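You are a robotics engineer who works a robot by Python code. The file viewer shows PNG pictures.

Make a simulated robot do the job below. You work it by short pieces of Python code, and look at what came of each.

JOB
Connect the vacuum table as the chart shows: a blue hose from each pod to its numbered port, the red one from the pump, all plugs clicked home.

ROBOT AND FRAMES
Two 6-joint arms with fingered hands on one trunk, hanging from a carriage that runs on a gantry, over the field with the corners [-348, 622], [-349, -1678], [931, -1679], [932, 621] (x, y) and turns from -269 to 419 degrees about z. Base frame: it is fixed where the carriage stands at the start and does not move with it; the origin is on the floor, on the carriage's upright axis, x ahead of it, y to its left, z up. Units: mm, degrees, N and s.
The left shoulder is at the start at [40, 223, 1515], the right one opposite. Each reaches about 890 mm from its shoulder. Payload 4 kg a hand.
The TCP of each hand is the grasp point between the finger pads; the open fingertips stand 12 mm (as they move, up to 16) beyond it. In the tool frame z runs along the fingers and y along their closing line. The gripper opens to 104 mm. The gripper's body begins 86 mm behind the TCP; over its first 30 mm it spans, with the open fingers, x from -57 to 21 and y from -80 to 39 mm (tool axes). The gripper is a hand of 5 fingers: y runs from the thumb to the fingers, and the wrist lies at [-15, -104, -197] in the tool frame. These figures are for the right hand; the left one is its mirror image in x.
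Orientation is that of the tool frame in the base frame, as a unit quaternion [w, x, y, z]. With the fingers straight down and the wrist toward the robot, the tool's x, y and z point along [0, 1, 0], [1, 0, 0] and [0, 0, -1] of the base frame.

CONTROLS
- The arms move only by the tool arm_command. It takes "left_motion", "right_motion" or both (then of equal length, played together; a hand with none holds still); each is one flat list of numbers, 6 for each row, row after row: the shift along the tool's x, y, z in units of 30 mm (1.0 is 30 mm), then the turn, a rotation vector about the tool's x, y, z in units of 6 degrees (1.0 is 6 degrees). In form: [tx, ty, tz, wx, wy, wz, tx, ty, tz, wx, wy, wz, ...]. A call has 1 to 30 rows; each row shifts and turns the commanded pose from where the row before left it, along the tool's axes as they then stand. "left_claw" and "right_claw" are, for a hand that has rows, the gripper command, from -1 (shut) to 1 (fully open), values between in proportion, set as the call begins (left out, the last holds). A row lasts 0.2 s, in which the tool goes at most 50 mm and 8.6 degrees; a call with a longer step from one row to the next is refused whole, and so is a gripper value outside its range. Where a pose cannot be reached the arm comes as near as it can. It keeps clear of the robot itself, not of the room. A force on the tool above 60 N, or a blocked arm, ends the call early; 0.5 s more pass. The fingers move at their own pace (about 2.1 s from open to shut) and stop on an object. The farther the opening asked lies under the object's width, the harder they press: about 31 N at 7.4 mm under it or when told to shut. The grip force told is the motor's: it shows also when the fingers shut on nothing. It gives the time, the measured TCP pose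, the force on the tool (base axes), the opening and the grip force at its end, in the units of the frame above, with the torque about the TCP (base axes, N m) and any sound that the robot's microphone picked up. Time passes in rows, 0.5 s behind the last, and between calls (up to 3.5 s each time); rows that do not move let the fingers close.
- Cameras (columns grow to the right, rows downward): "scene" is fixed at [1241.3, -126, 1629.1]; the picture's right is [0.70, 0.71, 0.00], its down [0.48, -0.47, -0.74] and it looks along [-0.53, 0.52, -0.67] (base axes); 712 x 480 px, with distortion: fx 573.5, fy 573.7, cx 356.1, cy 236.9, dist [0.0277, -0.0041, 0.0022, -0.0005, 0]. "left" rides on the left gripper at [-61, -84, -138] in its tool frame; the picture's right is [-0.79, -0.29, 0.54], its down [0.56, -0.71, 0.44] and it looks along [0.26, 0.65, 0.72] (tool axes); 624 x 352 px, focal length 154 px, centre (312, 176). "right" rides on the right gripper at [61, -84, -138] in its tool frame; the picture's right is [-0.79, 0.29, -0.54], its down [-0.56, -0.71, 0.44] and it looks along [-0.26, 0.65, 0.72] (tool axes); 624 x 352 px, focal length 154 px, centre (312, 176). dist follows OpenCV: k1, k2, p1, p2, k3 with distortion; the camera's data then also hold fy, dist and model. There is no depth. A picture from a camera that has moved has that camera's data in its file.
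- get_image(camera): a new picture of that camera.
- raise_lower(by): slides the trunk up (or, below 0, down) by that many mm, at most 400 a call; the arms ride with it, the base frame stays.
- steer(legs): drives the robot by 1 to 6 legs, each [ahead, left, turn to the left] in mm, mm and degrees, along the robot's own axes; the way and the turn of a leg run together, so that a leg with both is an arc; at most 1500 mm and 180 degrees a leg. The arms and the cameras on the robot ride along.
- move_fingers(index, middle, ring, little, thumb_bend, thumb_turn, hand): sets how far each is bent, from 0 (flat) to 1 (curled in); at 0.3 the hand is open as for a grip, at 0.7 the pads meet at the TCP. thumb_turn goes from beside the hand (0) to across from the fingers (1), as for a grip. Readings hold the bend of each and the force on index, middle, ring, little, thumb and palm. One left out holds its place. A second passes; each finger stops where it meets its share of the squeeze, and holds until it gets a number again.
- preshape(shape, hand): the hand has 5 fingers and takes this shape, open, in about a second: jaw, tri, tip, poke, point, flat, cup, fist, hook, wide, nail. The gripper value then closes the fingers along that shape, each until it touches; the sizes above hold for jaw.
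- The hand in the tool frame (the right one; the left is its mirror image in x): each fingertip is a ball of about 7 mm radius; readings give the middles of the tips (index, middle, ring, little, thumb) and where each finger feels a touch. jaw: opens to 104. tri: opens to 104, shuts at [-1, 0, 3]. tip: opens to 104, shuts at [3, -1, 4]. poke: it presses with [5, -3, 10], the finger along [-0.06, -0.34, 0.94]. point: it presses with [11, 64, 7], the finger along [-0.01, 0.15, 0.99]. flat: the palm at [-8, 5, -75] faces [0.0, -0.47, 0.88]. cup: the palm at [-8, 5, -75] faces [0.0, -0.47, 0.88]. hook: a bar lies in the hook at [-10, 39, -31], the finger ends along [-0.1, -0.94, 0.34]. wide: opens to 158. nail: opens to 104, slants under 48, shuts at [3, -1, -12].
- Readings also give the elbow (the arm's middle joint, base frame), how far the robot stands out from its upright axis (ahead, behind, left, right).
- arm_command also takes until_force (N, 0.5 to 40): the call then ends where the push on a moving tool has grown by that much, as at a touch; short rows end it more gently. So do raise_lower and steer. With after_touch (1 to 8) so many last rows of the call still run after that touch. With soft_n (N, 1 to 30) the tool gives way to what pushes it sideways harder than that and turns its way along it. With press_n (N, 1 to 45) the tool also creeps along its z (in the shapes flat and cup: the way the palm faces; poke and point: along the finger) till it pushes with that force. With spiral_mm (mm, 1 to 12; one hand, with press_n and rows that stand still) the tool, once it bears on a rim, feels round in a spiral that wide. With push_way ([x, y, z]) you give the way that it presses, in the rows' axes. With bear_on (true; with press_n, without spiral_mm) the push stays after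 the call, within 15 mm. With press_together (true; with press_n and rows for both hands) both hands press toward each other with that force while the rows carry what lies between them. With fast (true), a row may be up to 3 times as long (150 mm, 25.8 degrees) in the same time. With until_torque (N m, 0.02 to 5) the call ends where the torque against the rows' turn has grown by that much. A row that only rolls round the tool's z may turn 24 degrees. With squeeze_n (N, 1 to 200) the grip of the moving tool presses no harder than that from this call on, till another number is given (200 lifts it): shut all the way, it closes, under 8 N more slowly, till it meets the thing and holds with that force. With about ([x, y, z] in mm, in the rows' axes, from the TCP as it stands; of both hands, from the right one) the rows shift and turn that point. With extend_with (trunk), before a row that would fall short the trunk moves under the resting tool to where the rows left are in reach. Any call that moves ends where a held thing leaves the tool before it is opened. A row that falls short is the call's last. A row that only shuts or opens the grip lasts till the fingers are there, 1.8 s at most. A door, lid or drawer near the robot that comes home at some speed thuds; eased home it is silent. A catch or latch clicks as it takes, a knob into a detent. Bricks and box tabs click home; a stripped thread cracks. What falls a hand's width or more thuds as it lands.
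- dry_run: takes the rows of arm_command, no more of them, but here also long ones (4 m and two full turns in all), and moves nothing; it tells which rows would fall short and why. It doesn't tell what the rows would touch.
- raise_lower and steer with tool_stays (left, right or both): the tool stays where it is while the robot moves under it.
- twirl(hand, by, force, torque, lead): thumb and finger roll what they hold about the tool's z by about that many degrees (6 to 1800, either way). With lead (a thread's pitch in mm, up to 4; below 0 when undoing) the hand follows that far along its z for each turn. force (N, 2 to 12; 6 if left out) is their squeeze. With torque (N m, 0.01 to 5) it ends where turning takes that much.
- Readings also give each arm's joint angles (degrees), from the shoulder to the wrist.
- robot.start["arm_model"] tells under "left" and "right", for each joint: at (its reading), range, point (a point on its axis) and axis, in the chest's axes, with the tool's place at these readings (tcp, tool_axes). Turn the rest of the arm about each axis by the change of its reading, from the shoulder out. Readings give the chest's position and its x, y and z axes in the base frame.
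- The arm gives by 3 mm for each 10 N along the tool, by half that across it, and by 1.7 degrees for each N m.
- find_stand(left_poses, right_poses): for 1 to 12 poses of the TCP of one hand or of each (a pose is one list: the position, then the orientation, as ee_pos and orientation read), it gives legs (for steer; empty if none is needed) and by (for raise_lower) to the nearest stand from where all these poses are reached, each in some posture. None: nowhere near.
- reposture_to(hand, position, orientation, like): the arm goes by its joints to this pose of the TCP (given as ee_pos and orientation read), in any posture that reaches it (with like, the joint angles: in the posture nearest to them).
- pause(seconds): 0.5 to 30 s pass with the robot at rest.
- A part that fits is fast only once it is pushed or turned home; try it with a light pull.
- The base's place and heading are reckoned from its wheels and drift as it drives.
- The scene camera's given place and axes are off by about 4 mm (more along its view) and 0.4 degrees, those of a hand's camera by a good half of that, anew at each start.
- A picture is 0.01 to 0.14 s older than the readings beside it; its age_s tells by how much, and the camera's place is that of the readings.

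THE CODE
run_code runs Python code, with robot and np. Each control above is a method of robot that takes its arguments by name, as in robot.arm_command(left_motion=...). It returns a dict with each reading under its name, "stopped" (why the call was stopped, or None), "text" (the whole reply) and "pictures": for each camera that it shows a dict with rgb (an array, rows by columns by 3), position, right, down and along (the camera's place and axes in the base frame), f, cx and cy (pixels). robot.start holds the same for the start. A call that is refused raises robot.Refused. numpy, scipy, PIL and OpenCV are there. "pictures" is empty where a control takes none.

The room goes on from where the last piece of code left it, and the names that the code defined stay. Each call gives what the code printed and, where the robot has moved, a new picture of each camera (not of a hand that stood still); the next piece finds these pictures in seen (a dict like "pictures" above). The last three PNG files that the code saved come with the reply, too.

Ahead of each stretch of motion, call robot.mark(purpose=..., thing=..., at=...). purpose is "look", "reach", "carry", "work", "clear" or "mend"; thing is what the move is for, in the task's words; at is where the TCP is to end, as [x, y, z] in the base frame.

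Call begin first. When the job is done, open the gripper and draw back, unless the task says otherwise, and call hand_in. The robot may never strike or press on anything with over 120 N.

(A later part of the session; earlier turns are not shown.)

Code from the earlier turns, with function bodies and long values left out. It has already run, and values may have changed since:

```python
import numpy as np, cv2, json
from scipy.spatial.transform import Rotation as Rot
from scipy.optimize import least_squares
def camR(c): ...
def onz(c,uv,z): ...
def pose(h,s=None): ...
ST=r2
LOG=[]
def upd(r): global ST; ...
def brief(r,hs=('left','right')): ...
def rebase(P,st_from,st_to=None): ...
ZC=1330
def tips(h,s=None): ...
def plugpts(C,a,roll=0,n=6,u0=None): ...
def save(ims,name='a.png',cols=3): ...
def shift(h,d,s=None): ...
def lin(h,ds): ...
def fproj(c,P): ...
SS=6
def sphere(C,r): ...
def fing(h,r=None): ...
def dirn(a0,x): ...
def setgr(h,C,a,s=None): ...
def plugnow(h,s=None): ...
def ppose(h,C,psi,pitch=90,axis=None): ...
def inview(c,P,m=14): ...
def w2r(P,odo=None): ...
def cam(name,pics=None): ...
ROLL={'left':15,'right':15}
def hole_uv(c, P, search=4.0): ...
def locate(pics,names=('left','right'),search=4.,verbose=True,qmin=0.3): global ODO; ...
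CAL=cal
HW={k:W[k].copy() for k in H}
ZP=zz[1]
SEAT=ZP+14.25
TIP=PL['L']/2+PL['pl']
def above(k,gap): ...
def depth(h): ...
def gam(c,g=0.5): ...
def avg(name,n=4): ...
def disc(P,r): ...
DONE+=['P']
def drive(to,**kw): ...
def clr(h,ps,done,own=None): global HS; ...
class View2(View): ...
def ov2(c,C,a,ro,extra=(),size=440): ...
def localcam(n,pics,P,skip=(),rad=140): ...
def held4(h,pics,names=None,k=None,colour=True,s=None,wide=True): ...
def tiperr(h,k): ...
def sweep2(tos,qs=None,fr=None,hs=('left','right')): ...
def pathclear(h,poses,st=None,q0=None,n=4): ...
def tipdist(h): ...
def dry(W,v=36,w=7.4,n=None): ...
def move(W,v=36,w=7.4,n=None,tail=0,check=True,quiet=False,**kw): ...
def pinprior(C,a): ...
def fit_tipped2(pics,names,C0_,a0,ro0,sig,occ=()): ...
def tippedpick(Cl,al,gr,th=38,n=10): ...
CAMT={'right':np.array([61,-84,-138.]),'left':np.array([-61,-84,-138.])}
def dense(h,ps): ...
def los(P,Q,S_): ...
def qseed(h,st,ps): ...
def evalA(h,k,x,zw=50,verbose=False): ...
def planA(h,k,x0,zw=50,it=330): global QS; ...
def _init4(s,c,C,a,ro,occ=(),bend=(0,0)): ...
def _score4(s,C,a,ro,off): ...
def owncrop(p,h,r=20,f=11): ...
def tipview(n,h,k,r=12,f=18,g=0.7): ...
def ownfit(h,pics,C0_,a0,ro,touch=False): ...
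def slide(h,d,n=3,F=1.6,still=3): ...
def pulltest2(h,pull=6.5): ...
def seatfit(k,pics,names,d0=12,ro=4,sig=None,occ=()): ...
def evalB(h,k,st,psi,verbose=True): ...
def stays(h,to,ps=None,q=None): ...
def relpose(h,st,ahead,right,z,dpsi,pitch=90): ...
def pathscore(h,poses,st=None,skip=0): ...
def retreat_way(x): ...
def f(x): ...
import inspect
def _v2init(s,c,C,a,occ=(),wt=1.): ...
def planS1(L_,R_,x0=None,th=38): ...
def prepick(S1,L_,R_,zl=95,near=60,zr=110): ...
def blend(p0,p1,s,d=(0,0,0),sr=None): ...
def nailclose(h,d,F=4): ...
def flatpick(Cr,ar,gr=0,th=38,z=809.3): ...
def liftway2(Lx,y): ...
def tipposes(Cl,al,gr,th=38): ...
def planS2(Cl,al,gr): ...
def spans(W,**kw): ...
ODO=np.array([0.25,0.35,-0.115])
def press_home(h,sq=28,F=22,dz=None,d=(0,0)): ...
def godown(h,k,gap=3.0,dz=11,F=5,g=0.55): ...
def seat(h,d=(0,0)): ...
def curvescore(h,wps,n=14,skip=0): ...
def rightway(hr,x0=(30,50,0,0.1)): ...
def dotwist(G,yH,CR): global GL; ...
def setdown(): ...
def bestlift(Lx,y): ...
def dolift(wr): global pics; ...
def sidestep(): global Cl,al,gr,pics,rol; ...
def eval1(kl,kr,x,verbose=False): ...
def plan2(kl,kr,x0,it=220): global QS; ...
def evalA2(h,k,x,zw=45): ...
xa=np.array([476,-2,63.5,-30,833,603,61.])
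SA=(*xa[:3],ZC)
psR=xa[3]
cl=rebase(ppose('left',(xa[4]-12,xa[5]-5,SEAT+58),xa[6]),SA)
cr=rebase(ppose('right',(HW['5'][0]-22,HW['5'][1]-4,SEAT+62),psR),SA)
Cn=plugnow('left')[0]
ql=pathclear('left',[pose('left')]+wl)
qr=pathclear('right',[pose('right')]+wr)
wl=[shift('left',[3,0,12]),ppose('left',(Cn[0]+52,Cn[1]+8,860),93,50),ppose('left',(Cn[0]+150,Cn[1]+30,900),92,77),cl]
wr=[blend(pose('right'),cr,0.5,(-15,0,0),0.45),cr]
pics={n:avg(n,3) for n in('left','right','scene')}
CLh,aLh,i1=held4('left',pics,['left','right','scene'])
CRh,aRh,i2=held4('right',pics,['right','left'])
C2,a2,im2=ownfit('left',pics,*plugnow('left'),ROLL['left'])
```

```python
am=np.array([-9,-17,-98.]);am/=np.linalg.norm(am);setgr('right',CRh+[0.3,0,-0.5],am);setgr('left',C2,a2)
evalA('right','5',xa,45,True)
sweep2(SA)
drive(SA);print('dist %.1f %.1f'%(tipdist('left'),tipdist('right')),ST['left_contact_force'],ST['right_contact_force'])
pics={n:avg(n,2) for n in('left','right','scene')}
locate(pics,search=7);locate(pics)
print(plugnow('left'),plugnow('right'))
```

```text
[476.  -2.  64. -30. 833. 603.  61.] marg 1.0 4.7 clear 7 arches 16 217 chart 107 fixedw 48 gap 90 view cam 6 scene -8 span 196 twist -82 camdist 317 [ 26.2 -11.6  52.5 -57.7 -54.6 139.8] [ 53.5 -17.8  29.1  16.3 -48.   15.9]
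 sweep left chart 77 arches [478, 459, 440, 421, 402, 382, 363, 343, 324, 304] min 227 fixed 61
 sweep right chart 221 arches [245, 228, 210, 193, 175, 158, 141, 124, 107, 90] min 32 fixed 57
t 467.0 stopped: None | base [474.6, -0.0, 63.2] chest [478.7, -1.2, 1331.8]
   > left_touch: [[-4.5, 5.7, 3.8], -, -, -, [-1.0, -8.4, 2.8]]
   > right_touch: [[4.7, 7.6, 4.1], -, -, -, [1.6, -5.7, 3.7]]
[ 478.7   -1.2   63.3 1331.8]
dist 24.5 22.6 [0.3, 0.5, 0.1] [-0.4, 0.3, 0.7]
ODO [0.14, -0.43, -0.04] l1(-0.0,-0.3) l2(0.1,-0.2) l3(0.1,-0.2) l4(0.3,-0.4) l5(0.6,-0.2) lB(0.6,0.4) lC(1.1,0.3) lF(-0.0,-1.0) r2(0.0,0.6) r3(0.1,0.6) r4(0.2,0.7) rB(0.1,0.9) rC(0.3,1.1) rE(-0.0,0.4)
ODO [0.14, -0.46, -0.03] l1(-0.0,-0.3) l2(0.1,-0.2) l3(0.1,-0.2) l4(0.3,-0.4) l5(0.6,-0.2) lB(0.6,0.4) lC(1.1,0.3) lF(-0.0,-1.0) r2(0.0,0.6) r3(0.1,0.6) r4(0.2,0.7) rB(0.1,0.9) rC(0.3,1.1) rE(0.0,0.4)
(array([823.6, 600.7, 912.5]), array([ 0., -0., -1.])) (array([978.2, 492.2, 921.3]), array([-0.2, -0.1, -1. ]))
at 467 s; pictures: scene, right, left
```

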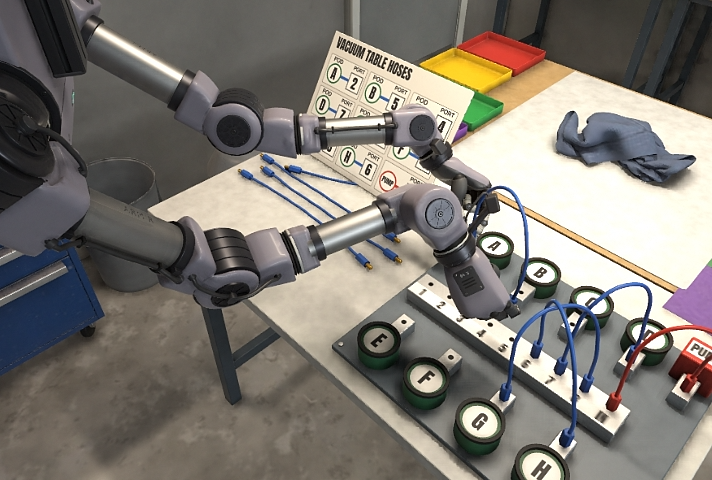

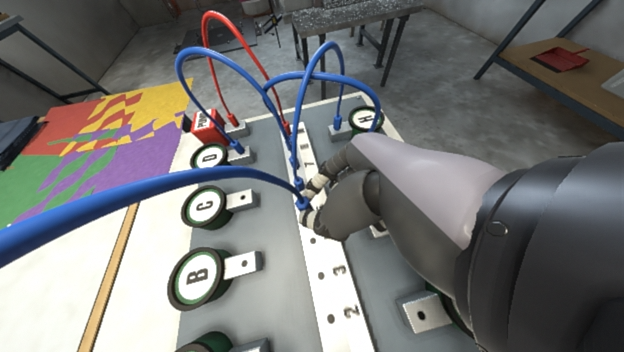

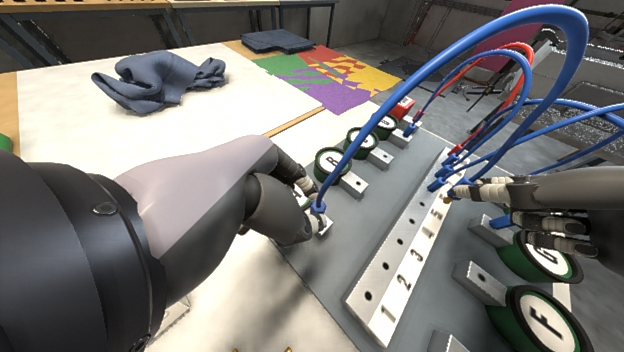

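```python
for ps in(-38,-34,-30,-25,-20):
    hr=ppose('right',above('5',9),ps);sp=ppose('right',above('5',-16),ps)
    print(ps,np.round(curvescore('right',[hr])[:3],1),np.round(curvescore('right',[hr,sp])[:2],1),'clr %.1f'%clr('right',sp,DONE,'5'))
```

```text
-38 [ 1.  19.3 16.2] [ 1.2 17.9] clr 5.7
-34 [ 1.  18.3 15.2] [ 1.3 17.2] clr 5.7
-30 [ 1.1 17.3 14.4] [ 1.3 16.3] clr 5.7
-25 [ 1.2 15.3 13.5] [ 1.4 15.1] clr 5.7
-20 [ 1.3 12.3 12.8] [ 1.4 12. ] clr 5.7
at 467 s; pictures: none, as the robot has not moved
```

```python
psR=-30;hr=ppose('right',above('5',9),psR)
move({'right':[hr]},v=18,w=4,tail=1);print('dist %.1f'%tipdist('right'))
pics={n:avg(n,3) for n in('left','right','scene')}
locate(pics)
C,a,ims=held4('right',pics,None,'5')
C2,a2,im2=ownfit('right',pics,C,a,ROLL['right'])
save(ims+[im2])
```

```text
t 468.4 stopped: None | base [474.5, 0.4, 63.2] chest [478.5, -1.0, 1331.8]
  right pos [994.4, 489.7, 879.0] F [-0.5, -0.5, -0.8] M [-0.01, -0.02, -0.02] w 9.5 grip 19.9 ff [20.0, 0.1, 0.0, 0.0, 19.9, 0.0] q [ 25.8 -12.7  57.3 -56.3 -57.5 135.6]
   > left_touch: [[-4.8, 5.6, 4.2], -, -, -, [-0.5, -7.9, 3.5]]
   > right_touch: [[4.6, 8.0, 4.6], -, -, -, [0.9, -6.2, 2.9]]
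   > right joints allow a turn about the tool's z of: [70.0, -80.0]
dist 22.6
ODO [0.26, -0.03, -0.07] l1(0.1,0.0) l2(0.2,0.1) l3(0.3,0.0) l4(0.4,-0.1) lB(0.8,0.6) lC(1.4,0.6) lF(0.0,-0.6) r3(-2.0,0.4) r4(-1.7,0.5) rB(-2.0,1.3) rC(-1.5,1.6)
  local left [0.14, -0.15] 6
C [998.5 494.9 878.5] axis [ 39.  -4. -92.] roll 75 bend [ 3.8 -5.2] offs [ 0.2  0.1 -0.  -0.4] score 294
fit C [998.7 496.  879.7] axis [ 35.   9. -93.] roll 79 offs [ 0.   0.1  0.1 -0.4] score 228 | alts [(207, [-2.3, -4.6, 0.4]), (198, [2.2, -5.0, -0.5]), (197, [1.7, -4.2, 0.4]), (212, [-0.4, -0.2, -0.3])]
  tool C [5.9 0.4 4.9] axis [-44.  41.  80.] back 0.1 off [-2.  -3.5 -1.1] tilt 21.5 tip-hole [13.4  3.9 13.1]
fit C [998.7 496.9 879.9] axis [ 39.  16. -91.] roll 85 offs [-0.  0.] score 94 | alts [(78, [-1.0, -1.8, -0.9]), (89, [-0.4, -0.3, 0.7])]
own: tool C [ 6.6 -0.1  5.3] axis [-37.  41.  84.] tip [1009.9  501.5  853.9]
at 468 s; pictures: scene, right, a.png
```

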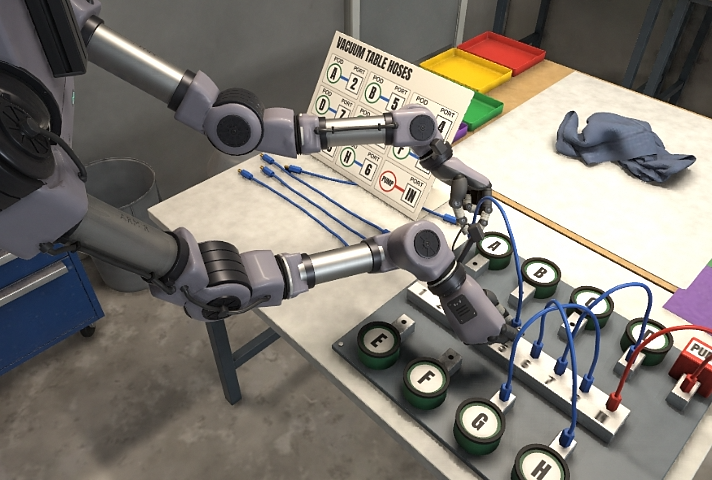

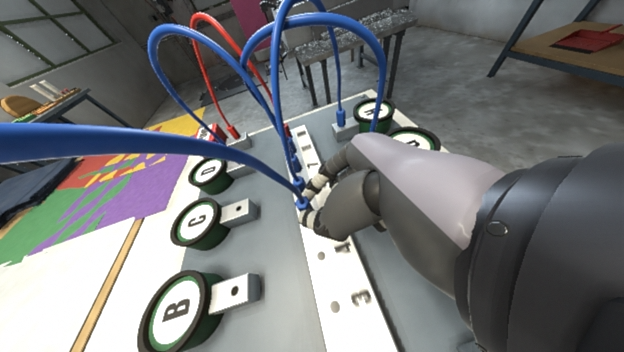

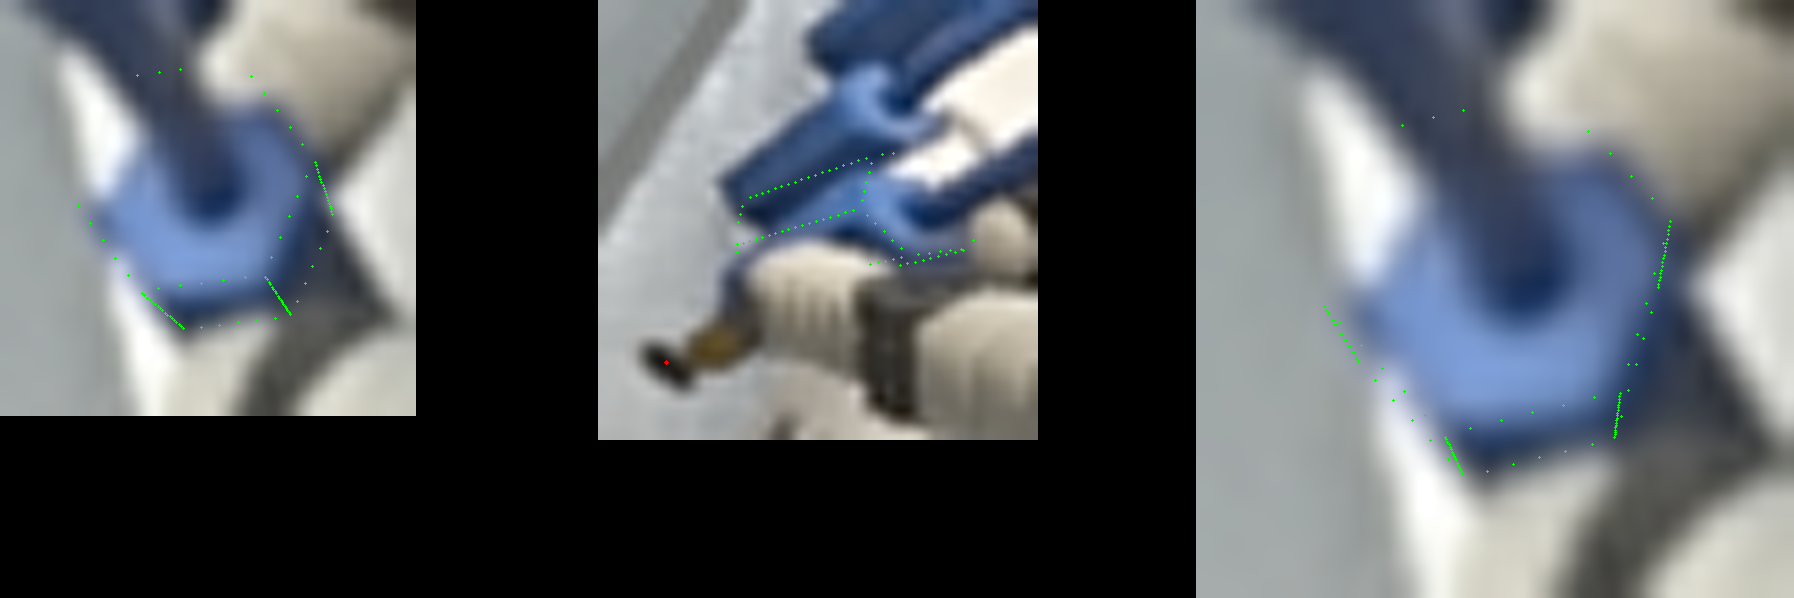

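```python
def _v2init(s,c,C,a,occ=(),wt=1.):
    View2._i0(s,c,C,a,occ,wt);im=s.im.astype('f');red=((im[...,0]-im[...,1]>22)&(im[...,1]-im[...,2]<14)).astype('uint8')
    red=cv2.dilate(red,np.ones((SS+1,SS+1),'uint8'))>0;s.b[red&(s.b<0)]=0;s.g[red&(s.g<0)]=0
    for k in DONE:
        H_=w2r(HW[k])
        if np.linalg.norm(H_[:2]-C[:2])<12 or np.linalg.norm(H_[:2]-C[:2])>260: continue
        for pts in(np.vstack([sphere(H_+[0,0,2],11),sphere(H_+[0,0,27],11)]),np.vstack([sphere(H_+[0,0,28],6),sphere(H_+[0,0,70],11)])):
            if ((pts-c['position'])@camR(c)[:,2]).min()>5:
                m=s.mask(pts)>0.3;s.b[m&(s.b>0)]=0
View2.__init__=_v2init
ROLL['right']=47
C,a,ims=held4('right',pics,None,'5')
C2,a2,im2=ownfit('right',pics,*plugnow('right'),47)
save(ims+[im2,tipview('left','right','5',r=14,f=16)],cols=2)
```

```text
local left [0.14, -0.15] 6
C [996.2 493.6 880.5] axis [ 35.  -3. -94.] roll 23 bend [ 7.3 -2.7] offs [-0.   0.  -0.  -0.1] score 203
fit C [997.3 494.7 880.5] axis [ 34.  -3. -94.] roll 37 offs [-0.   0.2  0.2 -0.1] score 169 | alts [(157, [0.4, 0.5, -0.9]), (186, [-0.2, -0.1, 0.6]), (200, [-0.1, 0.1, -0.3]), (141, [0.7, -0.9, -1.8])]
  tool C [ 5.1 -0.2  3.1] axis [-52.  46.  72.] back -1.6 off [-1.2 -2.1 -0.4] tilt 19.8 tip-hole [11.5 -1.1 13.6]
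fit C [997.4 495.4 876.3] axis [  -4.    4. -100.] roll 52 offs [-0.  0.] score 46 | alts [(44, [0.6, -0.6, 0.2]), (47, [0.3, -0.3, -0.0])]
own: tool C [2.6 0.2 6.5] axis [-70.  11.  71.] tip [996.2 496.5 847.6]
  local left [0.14, -0.15] 6
at 468 s; pictures: a.png
```

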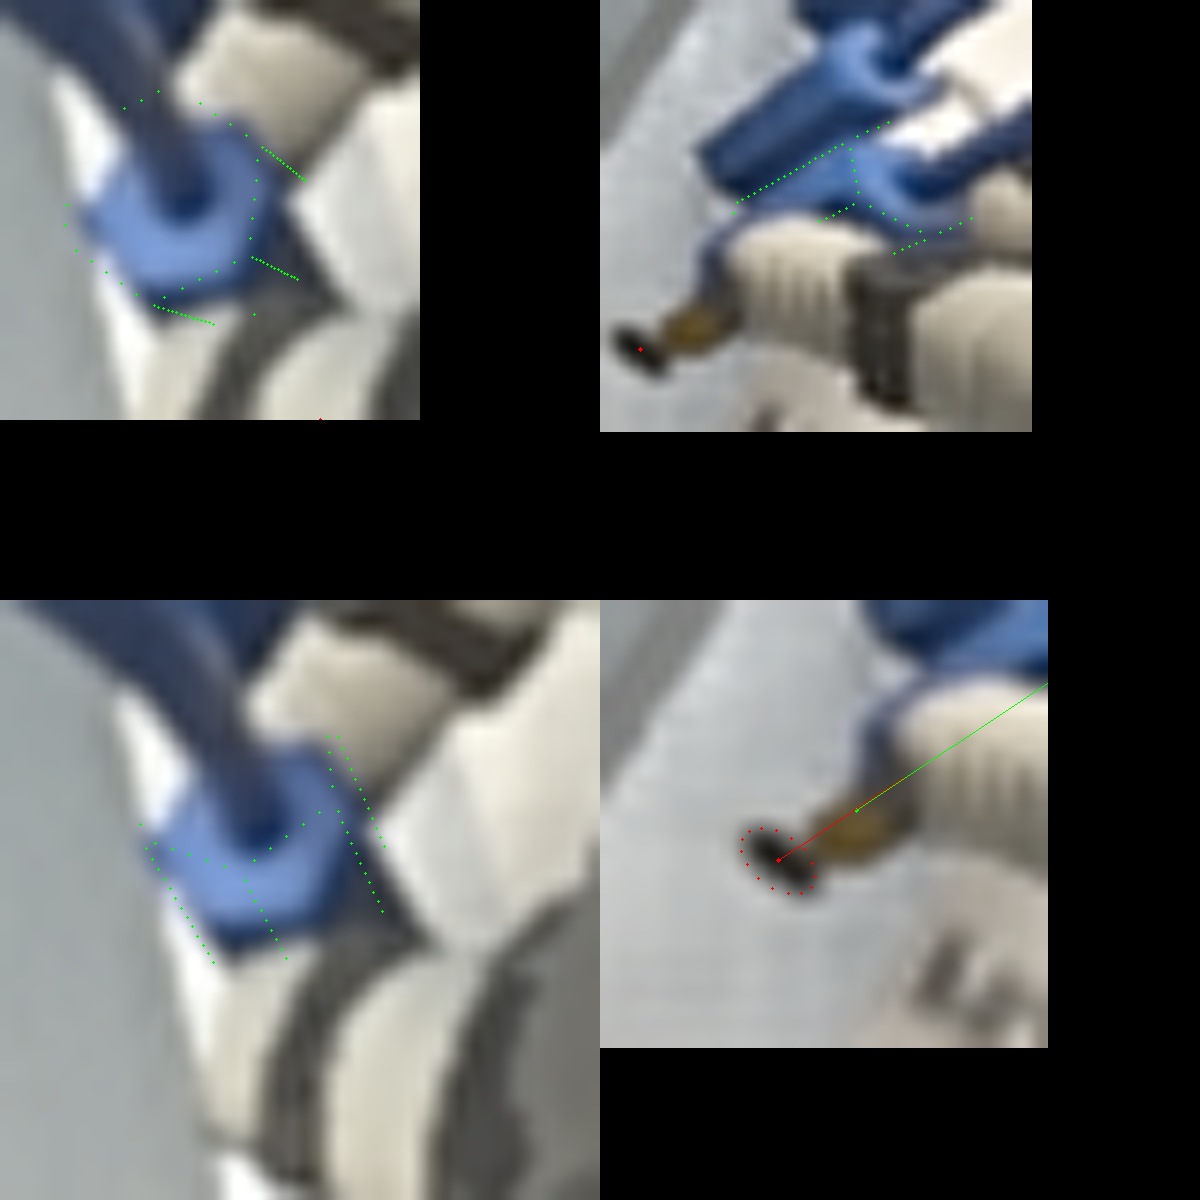

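```python
def gridcrop(c,u,v,r=16,f=22,g=0.7):
    im=cv2.resize(gam(c,g)['rgb'][v-r:v+r,u-r:u+r],None,fx=f,fy=f,interpolation=cv2.INTER_CUBIC);im=np.ascontiguousarray(im)
    for i in range(2*r):
        x=int((i+.5)*f)
        if (u-r+i)%5==0: cv2.putText(im,str(u-r+i),(x-14,12),0,0.4,(255,255,0),1);cv2.line(im,(x,14),(x,24),(255,255,0),1)
        if (v-r+i)%5==0: cv2.putText(im,str(v-r+i),(0,x+4),0,0.4,(255,255,0),1);cv2.line(im,(28,x),(38,x),(255,255,0),1)
    return im
pics={n:avg(n,6) for n in('left','right')}
C,a=plugnow('right');ul=np.round(fproj(cam('left',pics),C+a*8)[0]).astype(int);print(ul)
save([gridcrop(pics['right'],306,205,14,25),gridcrop(pics['left'],ul[0],ul[1],22,16)])
```

```text
[434 196]
at 468 s; pictures: a.png
```

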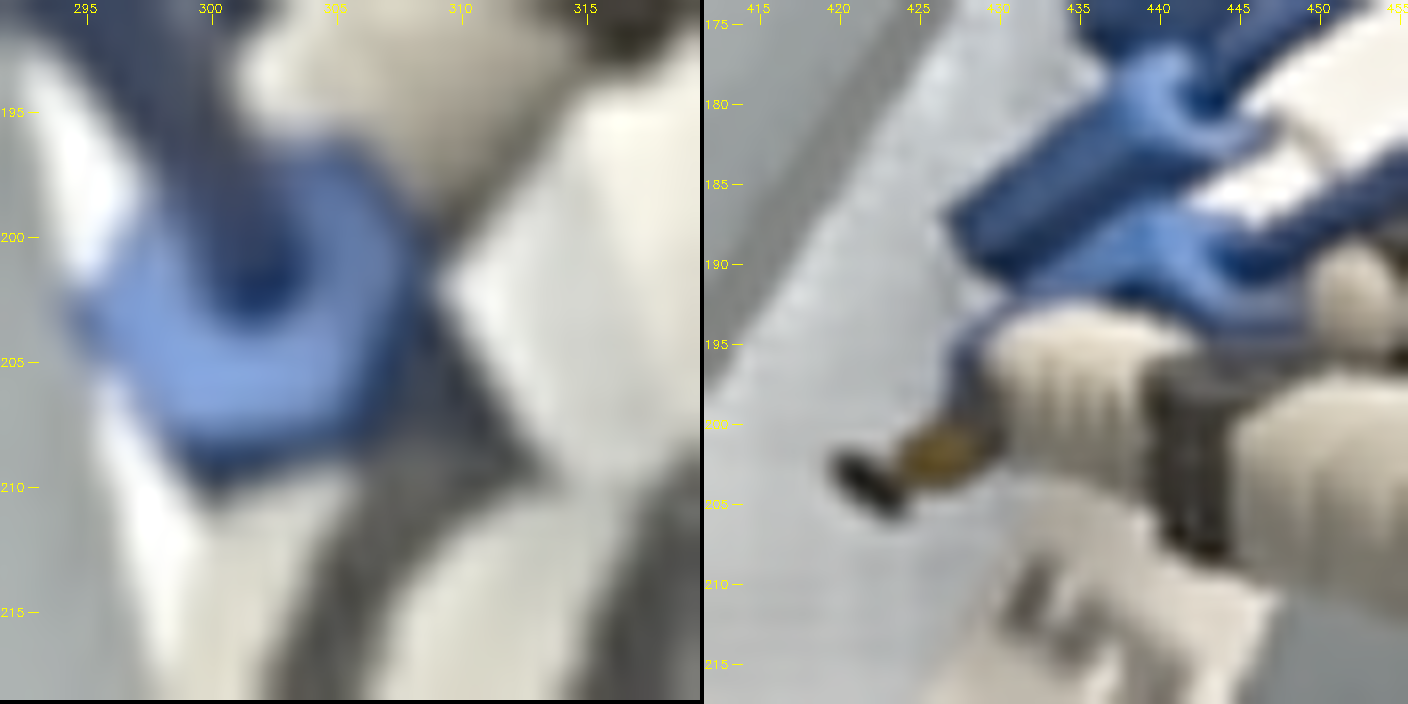

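```python
def manfit(h,k,pics,hexv,feats,edges=(),C0_=None,a0=None):
    # hexv: top-face corners in the own camera; feats: (camera, distance along the axis from C, pixel, sigma); edges: (index of corner in hexv, pixel on its side edge)
    Cn,an=plugnow(h);C0_=Cn if C0_ is None else C0_;a0=an if a0 is None else a0;co=cam(h,pics)
    cs={n:(localcam(n,pics,w2r(HW[k]),skip=(k,))[0] if n!=h else co) for n in set(f[0] for f in feats)}
    P,R=pose(h);ft=np.array(ST[h+'_fingertips']);mid=P+R@(ft[0]+ft[4])/2
    def f(x):
        a=dirn(a0,x[3:5]);C=x[:3];b,_=plugpts(C,a,x[5]);uv=fproj(co,b)+x[6:8];r=[x[6:8]/0.3];idx=[]
        for p in hexv:
            d=uv[:6]-p;i=np.argmin(np.linalg.norm(d,axis=1));r.append(d[i]/0.5);idx.append(i)
        for j,p in edges:
            i=idx[j];t=uv[6+i]-uv[i];t/=np.linalg.norm(t);d=np.array(p)-uv[i];r.append([(d[0]*t[1]-d[1]*t[0])/0.35])
        for n,s,p,sg in feats: r.append((fproj(cs[n],C+a*s)[0]-p)/sg)
        d=mid-C;r.append((d-a*(d@a))/2.5);return np.concatenate(r)
    o=min([least_squares(f,np.r_[C0_,0,0,ro,0,0]) for ro in(0,20,40)],key=lambda o:o.cost);x=o.x;C=x[:3];a=dirn(a0,x[3:5]);cov=np.linalg.inv(o.jac.T@o.jac)
    print('cost %.1f'%o.cost,'C',C,'axis',np.round(a*100),'roll %.0f'%x[5],'offs',x[6:8],'sd',np.sqrt(np.diag(cov))[:5],'\n tool C',R.T@(C-P),'axis',np.round(R.T@a*100),'tip-hole',C+a*TIP-w2r(HW[k]),'res',np.round(o.fun,1));return C,a,x[5]
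hexv=[(294.3,202.9),(298.7,208.1),(305.3,207.3),(308.1,200.9),(304.9,195.9),(297.9,197.9)]
C,a,ro=manfit('right','5',pics,hexv,[('left',TIP-3,(425.5,202.4),0.35),('left',-14.25,(444.7,190.7),0.45)],[(3,(313.0,209.2)),(0,(299.0,210.3))])
save([ov2(gam(cam('right',pics),0.75),C,a,ro,size=600),ov2(gam(localcam('left',pics,w2r(HW['5']),skip=('5',))[0],0.75),C,a,ro,size=600,extra=[w2r(HW['5'])])])
```

```text
local left [0.14, -0.15] 6
cost 9.9 C [992.2 494.2 877.1] axis [  -3.    1. -100.] roll 20 offs [-0.1  0.2] sd [0.7 0.3 0.8 1.3 0.7] 
 tool C [ 0.1 -3.8  3.8] axis [-70.  14.  70.] tip-hole [-4.1 -0.3  8.5] res [-0.5  0.8 -0.3  0.7 -1.5  1.2  0.6  0.2  1.9 -0.5  0.2 -0.7 -0.3 -2.1 -0.5  0.4 -0.2  0.2 -1.  -0.4  1.8 -0.6 -0.1]
  local left [0.14, -0.15] 6
at 468 s; pictures: a.png
```

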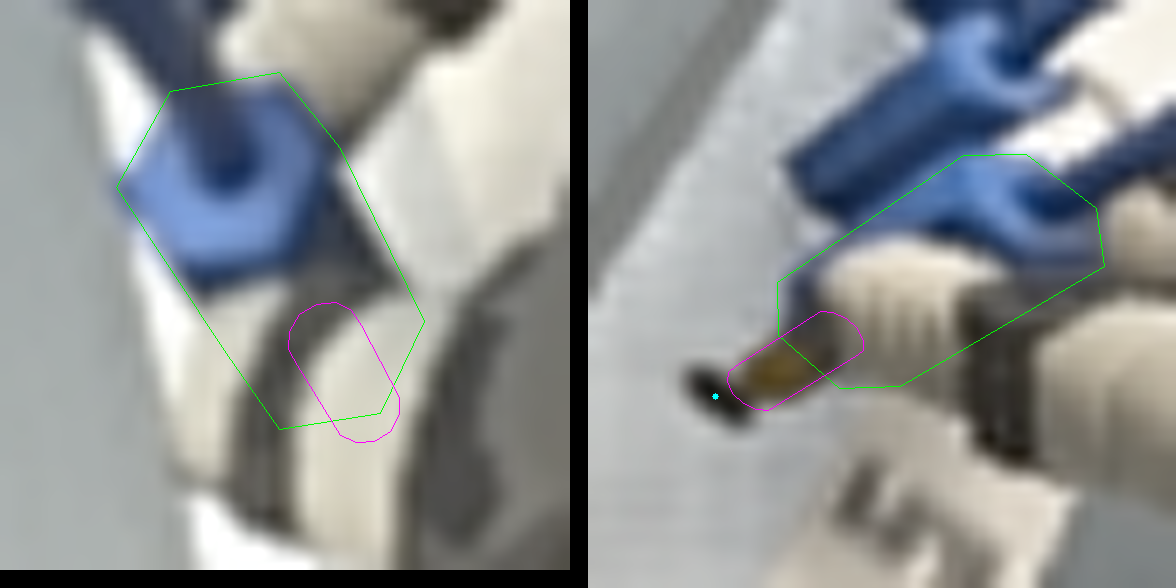

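```python
P,R=pose('right');co=cam('right',pics)
for Ct,at in(((2.2,0.4,5.4),(-72,12,68)),((0.1,-3.8,3.8),(-70,14,70)),((2.0,0.5,7.8),(-63,16,76))):
    at=np.array(at,float);at/=np.linalg.norm(at);print(fproj(co,P+R@(np.array(Ct)-14.25*at))[0],fproj(co,P+R@(np.array(Ct)+14.25*at))[0])
fing('right');print(tips('right')[[0,4]],R)
for k in '234BC':
    Q=w2r(HW[k])
    if inview(co,Q,8): uv,q,dd=hole_uv(co,Q,4.);print(k,np.round(uv-fproj(co,Q)[0],2).tolist(),round(q,2),dd)
print(pics['right']['position'],P+R@np.array([61,-84,-138]),pics['right'].get('age_s'))
```

```text
[300.5 197.7] [307.3 209.7]
[301.8 201.8] [308.1 213. ]
[300.9 199.2] [305.3 209.5]
right tips [ 5.7 11.3  3.9] [ -1.  -10.2   1.6] bend [0.67, 1.0, 1.0, 1.0, 0.67, 1.0] ff [20.0, 0.1, 0.0, 0.0, 19.9, 0.0] w 9.5 grip 19.9 ['right_touch: [[4.6, 8.0, 4.6], -, -, -, [0.9, -6.2, 2.9]]']
[[1007.6  489.9  878.4]
 [ 985.7  495.3  878.9]] [[ 0.5  0.9  0.3]
 [ 0.5 -0.5  0.7]
 [ 0.7 -0.2 -0.7]]
3 [0.4, 2.76] 0.37 [-2.   0.3]
4 [0.0, 1.7] 0.41 [-1.7  0.5]
B [-1.15, 2.5] 0.78 [-2.   1.3]
C [-1.0, 1.2] 0.79 [-1.5  1.6]
[ 912.7  471.1 1029.8] [ 915.3  471.9 1031.5] 0.055
at 468 s; pictures: none, as the robot has not moved
```

```python
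r=robot.get_image(camera='right');print([k for k in r if k!='pictures']);print(r['text'][:1500])
c=r['pictures']['right'];print(c['position'],seen['right']['position'],ST['right_ee_pos'],ST['right_orientation'])
print(R.T@(np.array(c['position'])-P),R.T@(np.array(seen['right']['position'])-P),R.T@camR(c))
Pl,Rl=pose('left');print(Rl.T@(np.array(pics['left']['position'])-Pl));print(robot.start['pictures']['right']['position'] if 'pictures' in robot.start else None)
P0,R0=pose('right',robot.start); c0=robot.start['pictures']['right']; print(R0.T@(np.array(c0['position'])-P0),R0.T@camR(c0))
```

```text
['stopped', 'text', 'taken']
taken
[ 912.7  471.1 1029.8] [ 912.7  471.1 1029.8] [994.4, 489.7, 879.0] [-0.258, 0.813, 0.431, 0.294]
[  58.2  -85.5 -138.1] [  58.2  -85.5 -138.1] [[-0.8 -0.6 -0.3]
 [ 0.3 -0.7  0.6]
 [-0.5  0.4  0.7]]
[ -60.2  -84.3 -137.8]
[ 535.2  129.9 1088.8]
[  61.2  -84.  -137.6] [[-0.8 -0.6 -0.3]
 [ 0.3 -0.7  0.6]
 [-0.5  0.4  0.7]]
at 468 s; pictures: none, as the robot has not moved
```

```python
for h in('left','right'):
    D=[];A=[]
    for r in LOG:
        if h in r.get('pictures',{}) and h+'_ee_pos' in r:
            P_,R_m=pose(h,r);c=r['pictures'][h];D.append(R_m.T@(np.array(c['position'])-P_));A.append(R_m.T@camR(c))
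    print(h,len(D))
    if D:
        D=np.array(D);A0=A[0];rv=np.array([np.degrees(Rot.from_matrix(a@A0.T).as_rotvec()) for a in A])
        print(np.round(D.mean(0),2).tolist(),np.round(D.std(0),2).tolist(),np.round(rv.std(0),2).tolist());print(np.round(np.c_[D,rv][-12:],1))
print(len(LOG),list(LOG[-1].keys()),list(LOG[-1]['pictures'].keys()))
```

```text
left 0
right 0
231 ['stopped', 'text', 'time_s', 'left_ee_pos', 'left_orientation', 'left_contact_force', 'left_moment', 'left_gripper_width', 'left_grasp_force', 'left_shape', 'left_bend', 'left_finger forces', 'left_fingertips', 'left_touch', 'left_joint angles', 'left_elbow', 'right_ee_pos', 'right_orientation', 'right_contact_force', 'right_moment', 'right_gripper_width', 'right_grasp_force', 'right_shape', 'right_bend', 'right_finger forces', 'right_fingertips', 'right_touch', 'right_joint angles', 'right_elbow', "right joints allow a turn about the tool's z of", 'trunk travel left (down, up)', 'robot x, y, heading', 'stands out', 'chest position', 'chest axes', 'pictures'] []
at 468 s; pictures: none, as the robot has not moved
```

```python
old=ST;upd(robot.pause(seconds=0.5))
for h in('left','right'):
    P,R=pose(h);c=robot.get_image(camera=h)['pictures'][h];print(h,old[h+'_ee_pos'],ST[h+'_ee_pos'],old[h+'_orientation'],ST[h+'_orientation'],R.T@(np.array(c['position'])-P),c['position'],pics[h]['position'])
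```

```text
left [819.7, 603.3, 917.4] [819.7, 603.5, 917.5] [0.292, 0.215, 0.921, -0.143] [0.292, 0.215, 0.921, -0.143] [ -60.2  -84.3 -137.7] [ 758.1  565.2 1073.8] [ 758.   565.  1073.8]
right [994.4, 489.7, 879.0] [994.3, 489.7, 879.1] [-0.258, 0.813, 0.431, 0.294] [-0.258, 0.813, 0.431, 0.294] [  58.3  -85.5 -138. ] [ 912.7  471.2 1029.9] [ 912.7  471.1 1029.8]
at 469 s; pictures: scene
```

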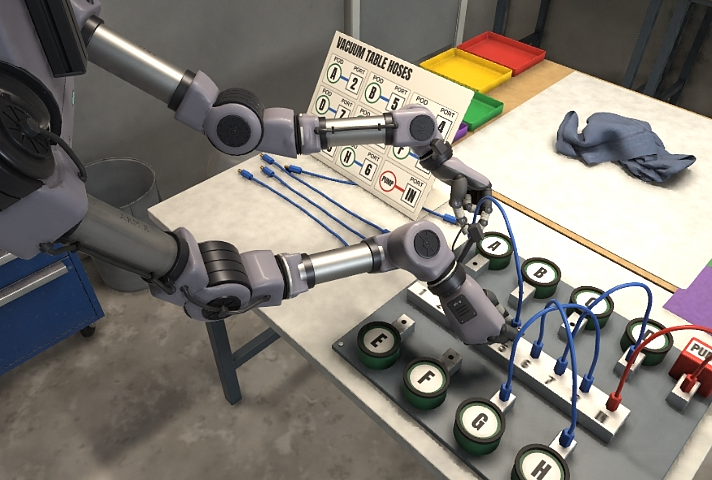

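```python
P0,R0=pose('right',robot.start);A0=R0.T@camR(robot.start['pictures']['right']);P,R=pose('right')
print(np.degrees(Rot.from_matrix((R.T@camR(pics['right']))@A0.T).as_rotvec()))
P0,R0=pose('left',robot.start);A0l=R0.T@camR(robot.start['pictures']['left']);Pl,Rl=pose('left')
print(np.degrees(Rot.from_matrix((Rl.T@camR(pics['left']))@A0l.T).as_rotvec()),R0.T@(np.array(robot.start['pictures']['left']['position'])-P0))
print({k:np.round(v,2).tolist() for k,v in CAL.items()},CAMT)
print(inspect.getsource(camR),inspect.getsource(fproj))
```

```text
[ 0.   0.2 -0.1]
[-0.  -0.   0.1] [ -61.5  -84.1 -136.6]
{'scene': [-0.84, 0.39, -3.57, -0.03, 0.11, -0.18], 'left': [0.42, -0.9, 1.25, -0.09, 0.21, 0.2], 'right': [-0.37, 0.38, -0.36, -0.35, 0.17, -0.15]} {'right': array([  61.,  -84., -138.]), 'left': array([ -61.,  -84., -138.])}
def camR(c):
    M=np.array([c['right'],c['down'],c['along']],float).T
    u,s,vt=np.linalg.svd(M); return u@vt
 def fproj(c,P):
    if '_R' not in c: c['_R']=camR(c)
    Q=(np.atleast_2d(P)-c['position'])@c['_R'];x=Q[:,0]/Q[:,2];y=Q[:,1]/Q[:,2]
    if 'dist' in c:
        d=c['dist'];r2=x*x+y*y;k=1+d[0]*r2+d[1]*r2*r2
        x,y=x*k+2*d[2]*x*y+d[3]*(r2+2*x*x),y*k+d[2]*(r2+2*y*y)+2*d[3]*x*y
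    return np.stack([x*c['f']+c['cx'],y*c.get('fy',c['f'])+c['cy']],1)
at 469 s; pictures: none, as the robot has not moved
```

```python
if 'cam0' not in globals(): cam0=cam
def cam(name,pics=None):
    p=(pics or seen)[name]
    return dict(p['ref']) if 'ref' in p else cam0(name,pics)
def bundle(pics,near=None,names=('left','right'),search=4.,skip=()):
    global ODO,ST
    for n in names: pics[n].pop('ref',None)
    raw=ST.get('raw',ST);cs={};ob=[]
    for n in names:
        c=cam0(n,pics);P,R=pose(n,raw);c['position']=c['position']+(P+R@CAMT[n]-np.array(pics[n]['position']))/2;cs[n]=c
        for k in HW:
            Q=w2r(HW[k]);d=Q-c['position'];dn=np.linalg.norm(d)
            if k in DONE or k in skip or not inview(c,Q,10) or dn>480 or -d[2]/dn<0.33: continue
            uv,q,dd=hole_uv(c,Q,search)
            if q>0.3: ob.append((n,k,uv,0.3+(0.0015*np.linalg.norm(HW[k]-HW[near]) if near else 0.1)))
    def mk(n,y):
        c=dict(cs[n]);Rr=Rot.from_rotvec(np.radians(y[3:])).as_matrix()@c['_R'];c.update(position=c['position']+y[:3],right=Rr[:,0],down=Rr[:,1],along=Rr[:,2],_R=Rr);return c
    o0=ODO.copy()
    def f(x):
        cc={n:mk(n,x[3+6*i:9+6*i]) for i,n in enumerate(names)}
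        return np.concatenate([(fproj(cc[n],w2r(HW[k],x[:3]))[0]-uv)/s for n,k,uv,s in ob]+[(x[:3]-o0)/[3,3,0.3],x[3:]/np.tile([.8,.8,.7,.12,.12,.12],len(names))])
    o=least_squares(f,np.r_[o0,np.zeros(6*len(names))],loss='soft_l1');x=o.x;ODO=x[:3];ST=dict(raw);ST['raw']=raw
    for i,n in enumerate(names):
        y=x[3+6*i:9+6*i];pics[n]['ref']=mk(n,y);P,R=pose(n,raw);dP=(np.array(pics[n]['position'])-P-R@CAMT[n])/2+y[:3]+np.cross(np.radians(y[3:]),-R@CAMT[n])
        ST[n+'_ee_pos']=list(P+dP);print(n,'tcp corr',dP,'rot',np.round(y[3:],2).tolist())
    print('ODO',np.round(ODO,2).tolist(),' '.join('%s%s(%.1f,%.1f)'%(n[0],k,*(onz(pics[n]['ref'],uv,ZP)-w2r(HW[k]))[:2]) for n,k,uv,s in ob))
bundle(pics,'5')
C,a,ro=manfit('right','5',pics,hexv,[('left',TIP-3,(425.5,202.4),0.35),('left',-14.25,(444.7,190.7),0.45)],[(3,(313.0,209.2)),(0,(299.0,210.3))])
Cm,am=C,a;setgr('right',C,a);ROLL['right']=ro
C,a,ims=held4('right',pics,None,'5',colour=False,wide=False)
save(ims+[ov2(gam(cam('right',pics),0.75),Cm,am,ro,size=440,extra=tips('right')[[0,4]])])
```

```text
left tcp corr [-0.8  0.1 -1.1] rot [0.02, 0.09, 0.04]
right tcp corr [-1.  -0.7 -2.1] rot [-0.05, 0.01, -0.05]
ODO [0.6, -0.46, -0.12] l1(0.1,0.0) l2(0.2,0.1) l3(0.1,0.1) l4(-0.0,-0.1) lB(0.5,0.4) lC(0.5,0.3) lF(-0.4,-0.3) r3(-0.1,-0.2) r4(0.2,-0.1) rB(-0.0,0.4) rC(0.2,0.6)
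  local left [0.02, -0.02] 6
cost 7.9 C [993.8 494.4 875.5] axis [  -5.    1. -100.] roll 20 offs [-0.2  0.1] sd [0.7 0.3 0.8 1.3 0.7] 
 tool C [ 2.2 -2.   4.8] axis [-72.  12.  69.] tip-hole [-2.7 -0.9  7. ] res [-0.7  0.3 -0.   0.8 -1.4  1.1  0.6  0.   1.9 -0.4  0.3 -0.4 -0.1 -1.8 -0.4  0.5 -0.   0.2 -0.8 -1.1  0.7 -1.  -0. ]
  local left [0.02, -0.02] 6
fit C [994.5 494.5 876.3] axis [  -3.   -2. -100.] roll 16 offs [ 0.3  0.1 -0.  -0.1] score 204 | alts [(223, [-0.3, -0.1, 0.1]), (206, [-1.3, 0.7, -1.4])]
  tool C [ 3.1 -1.6  4.5] axis [-72.  15.  67.] back 0.3 off [ 1.1 -2.7  0. ] tilt 1.9 tip-hole [-1.4 -1.6  7.8]
at 469 s; pictures: a.png
```

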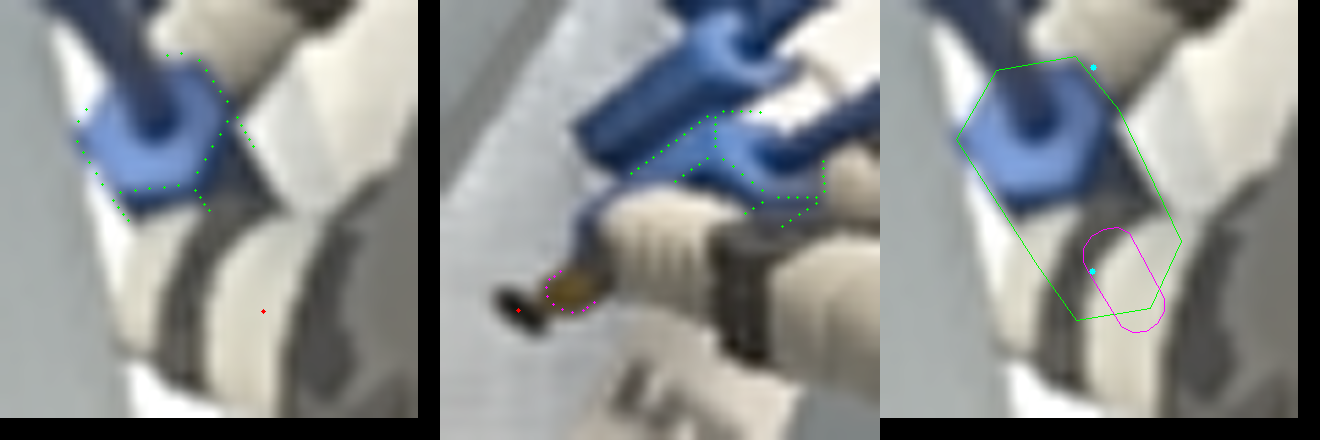

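```python
am2=(a+am)/np.linalg.norm(a+am);setgr('right',(C+Cm)/2,am2)
def godown2(h,k,F=5,into=8.2):
    e=tiperr(h,k);print('err',e);gap=-e[2]
    robot.mark(purpose='work',thing='blue hose plug into '+('pod ' if k in 'ABCDEFGH' else 'port ')+k,at=[float(x) for x in pose(h)[0]+e-[0,0,14]])
    nl=int(np.ceil(np.hypot(e[0],e[1])/3.0));z1=max(gap-3.5,0);rest=gap-z1+into;n=int(np.ceil(rest/2.5))
    r=upd(robot.arm_command(**{h+'_motion':lin(h,[(e[0]/nl,e[1]/nl,-z1/nl)]*nl+[(0,0,-0.4)]+[(0,0,-(rest-0.4)/n)]*n)},until_force=F));brief(r,[h])
    C,a=plugnow(h);print('depth %.1f'%depth(h),'tiperr',tiperr(h,k),'dist %.1f'%tipdist(h));return r
r=godown2('right','5')
pics={n:avg(n,2) for n in('left','right')};save([tipview('left','right','5',r=14,f=16),owncrop(pics,'right')])
```

```text
err [ 2.   1.2 -7.4]
t 470.6 stopped: stopped in row 6 (right hand): the force on the tool changed by as much as was asked; the commanded pose now lies on the row's line, as far along as the tool got | base [474.5, 0.4, 63.2] chest [478.6, -0.9, 1331.7]
  right pos [994.0, 492.2, 872.2] F [-0.8, -0.3, -1.0] M [0.03, 0.04, 0.0] w 9.6 grip 20.4 ff [20.2, 0.0, 0.0, 0.0, 20.5, 0.0] q [ 26.2 -12.3  55.3 -56.6 -56.6 137. ]
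   > left_touch: [[-5.1, 6.3, 3.9], -, -, -, [-1.2, -8.6, 3.2]]
   > right_touch: [[5.6, 7.3, 3.1], -, -, -, [0.7, -7.6, 3.3]]
   > right joints allow a turn about the tool's z of: [70.0, -80.0]
   > stopped in row 6 (right hand): the force on the tool changed by as much as was asked; the commanded pose now lies on the row's line, as far along as the tool got
depth -2.5 tiperr [ 1.4 -2.  -2.5] dist 23.2
  local left [0.54, -0.24] 5
at 471 s; pictures: scene, right, a.png
```

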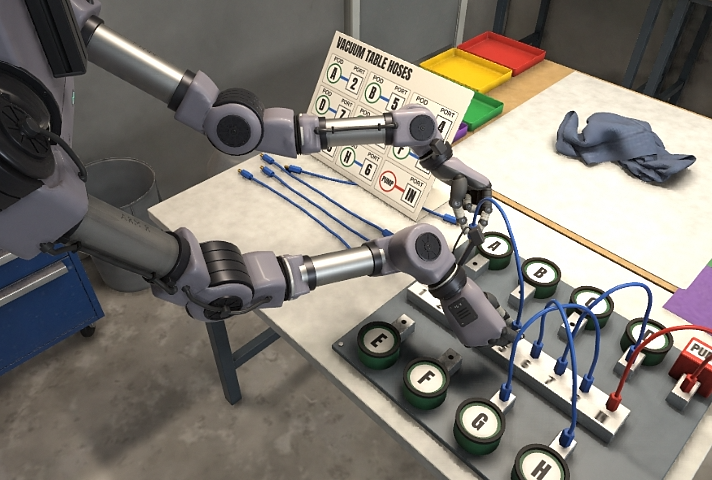

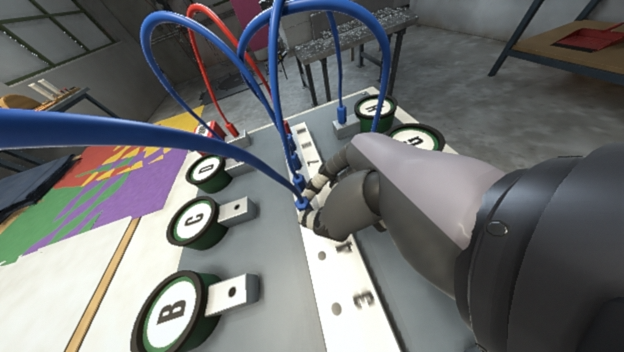

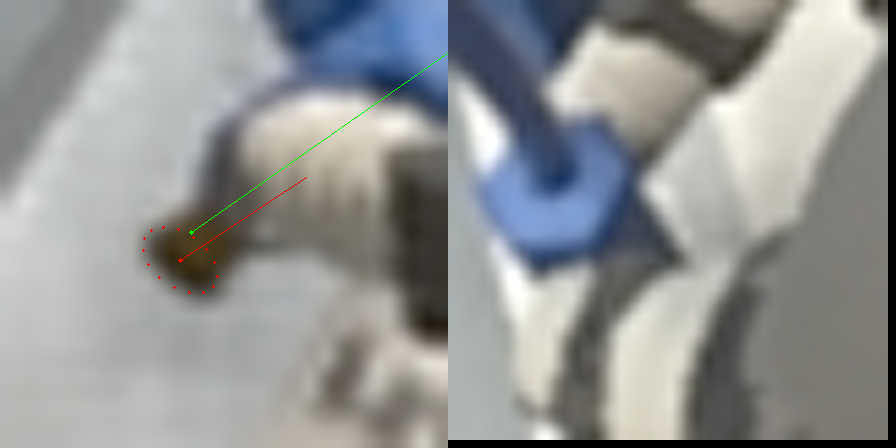

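```python
pics={n:avg(n,6) for n in('left','right')};bundle(pics,'5',skip=('5',))
C,a,ims=held4('right',pics,None,'5',colour=False,wide=False)
cl_=localcam('left',pics,w2r(HW['5']),skip=('5',))[0];H_=w2r(HW['5'])
for d in([0,0,0],[0,0,3],[2,0,3],[0,2,3]): print(d,fproj(cl_,H_+d)[0])
print(fproj(cam('right',pics),C-a*14.25)[0])
save([gridcrop(pics['right'],306,205,14,20),gridcrop(pics['left'],426,200,10,28)]+ims,cols=2)
```

```text
left tcp corr [-0.8  0.2 -1.2] rot [0.03, 0.09, 0.04]
right tcp corr [ 0.7 -1.3 -1.6] rot [-0.05, 0.01, -0.03]
ODO [0.52, -0.67, -0.08] l1(0.1,-0.0) l2(0.2,0.1) l3(0.0,0.0) l4(-0.0,-0.0) lB(0.4,0.4) lC(0.5,0.3) lF(-0.4,-0.3) r3(-0.1,-0.1) r4(0.2,-0.1) rB(0.1,0.4) rC(0.3,0.4)
  local left [0.01, -0.03] 6
fit C [996.4 496.3 869.6] axis [  -1.   -3. -100.] roll 11 offs [ 0.2  0.2  0.1 -0. ] score 199 | alts [(206, [-3.6, 1.4, -0.1]), (191, [0.4, -0.2, -0.2])]
  tool C [ 3.  -1.   4.8] axis [-72.  17.  67.] back 1.0 off [ 0.4 -1.9  0. ] tilt 1.5 tip-hole [ 1. -0.  1.]
  local left [0.01, -0.03] 6
[0, 0, 0] [421.9 203.8]
[0, 0, 3] [423.  203.1]
[2, 0, 3] [423.4 202.4]
[0, 2, 3] [421.9 202.3]
[300.8 201.5]
at 471 s; pictures: a.png
```

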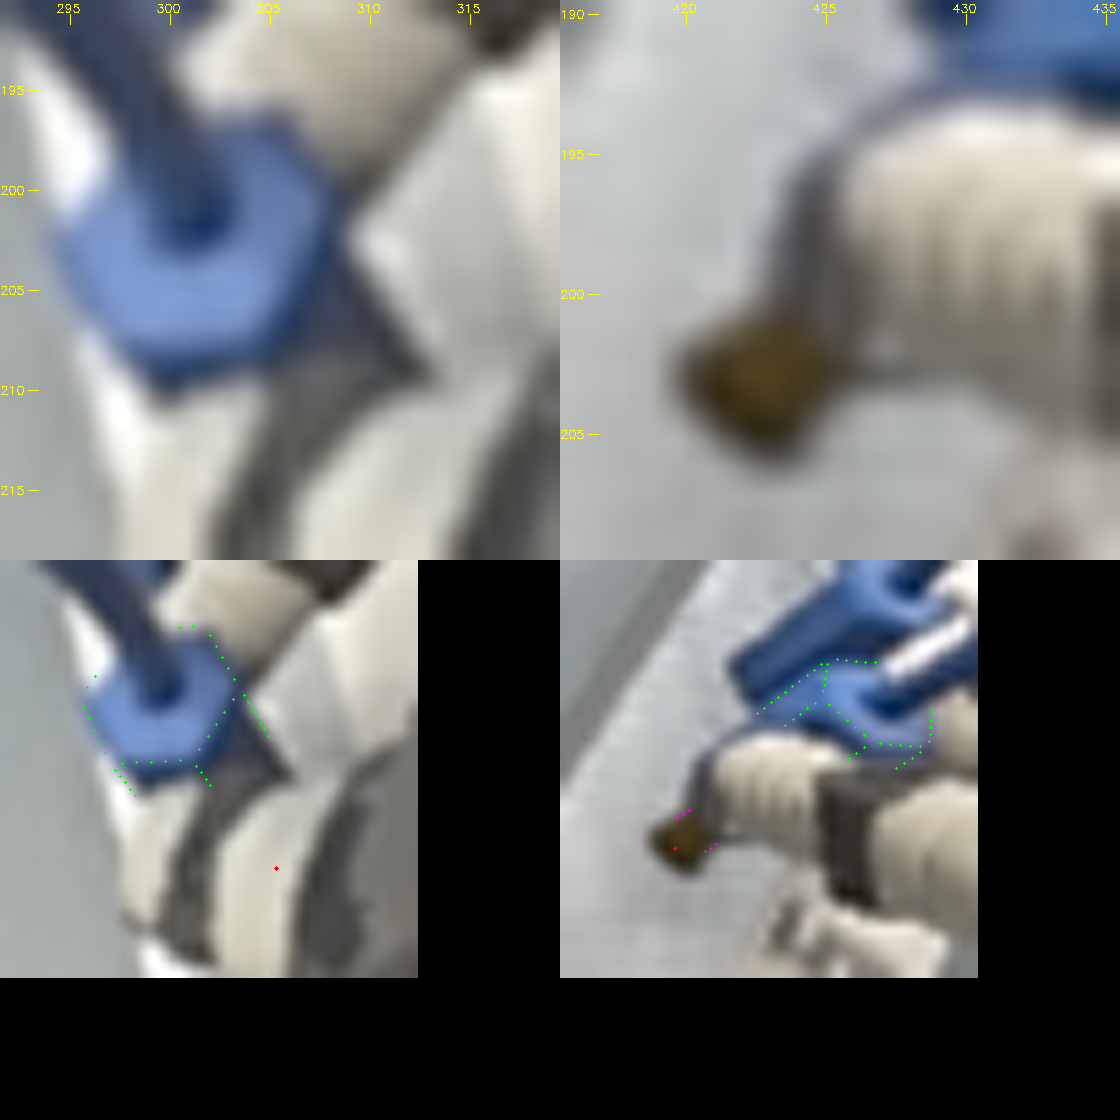

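```python
setgr('right',C,a)
r=slide('right',(-1.8,0.2),n=3,F=2.0,still=3);print(tiperr('right','5'))
pics={n:avg(n,3) for n in('left','right')};save([gridcrop(pics['right'],306,205,14,20),gridcrop(pics['left'],426,200,10,28)])
```

```text
F [-0.1, 0.2, 1.7] depth 1.0 472.1 None
[ 1.3 -2.   1. ]
at 472 s; pictures: scene, a.png
```

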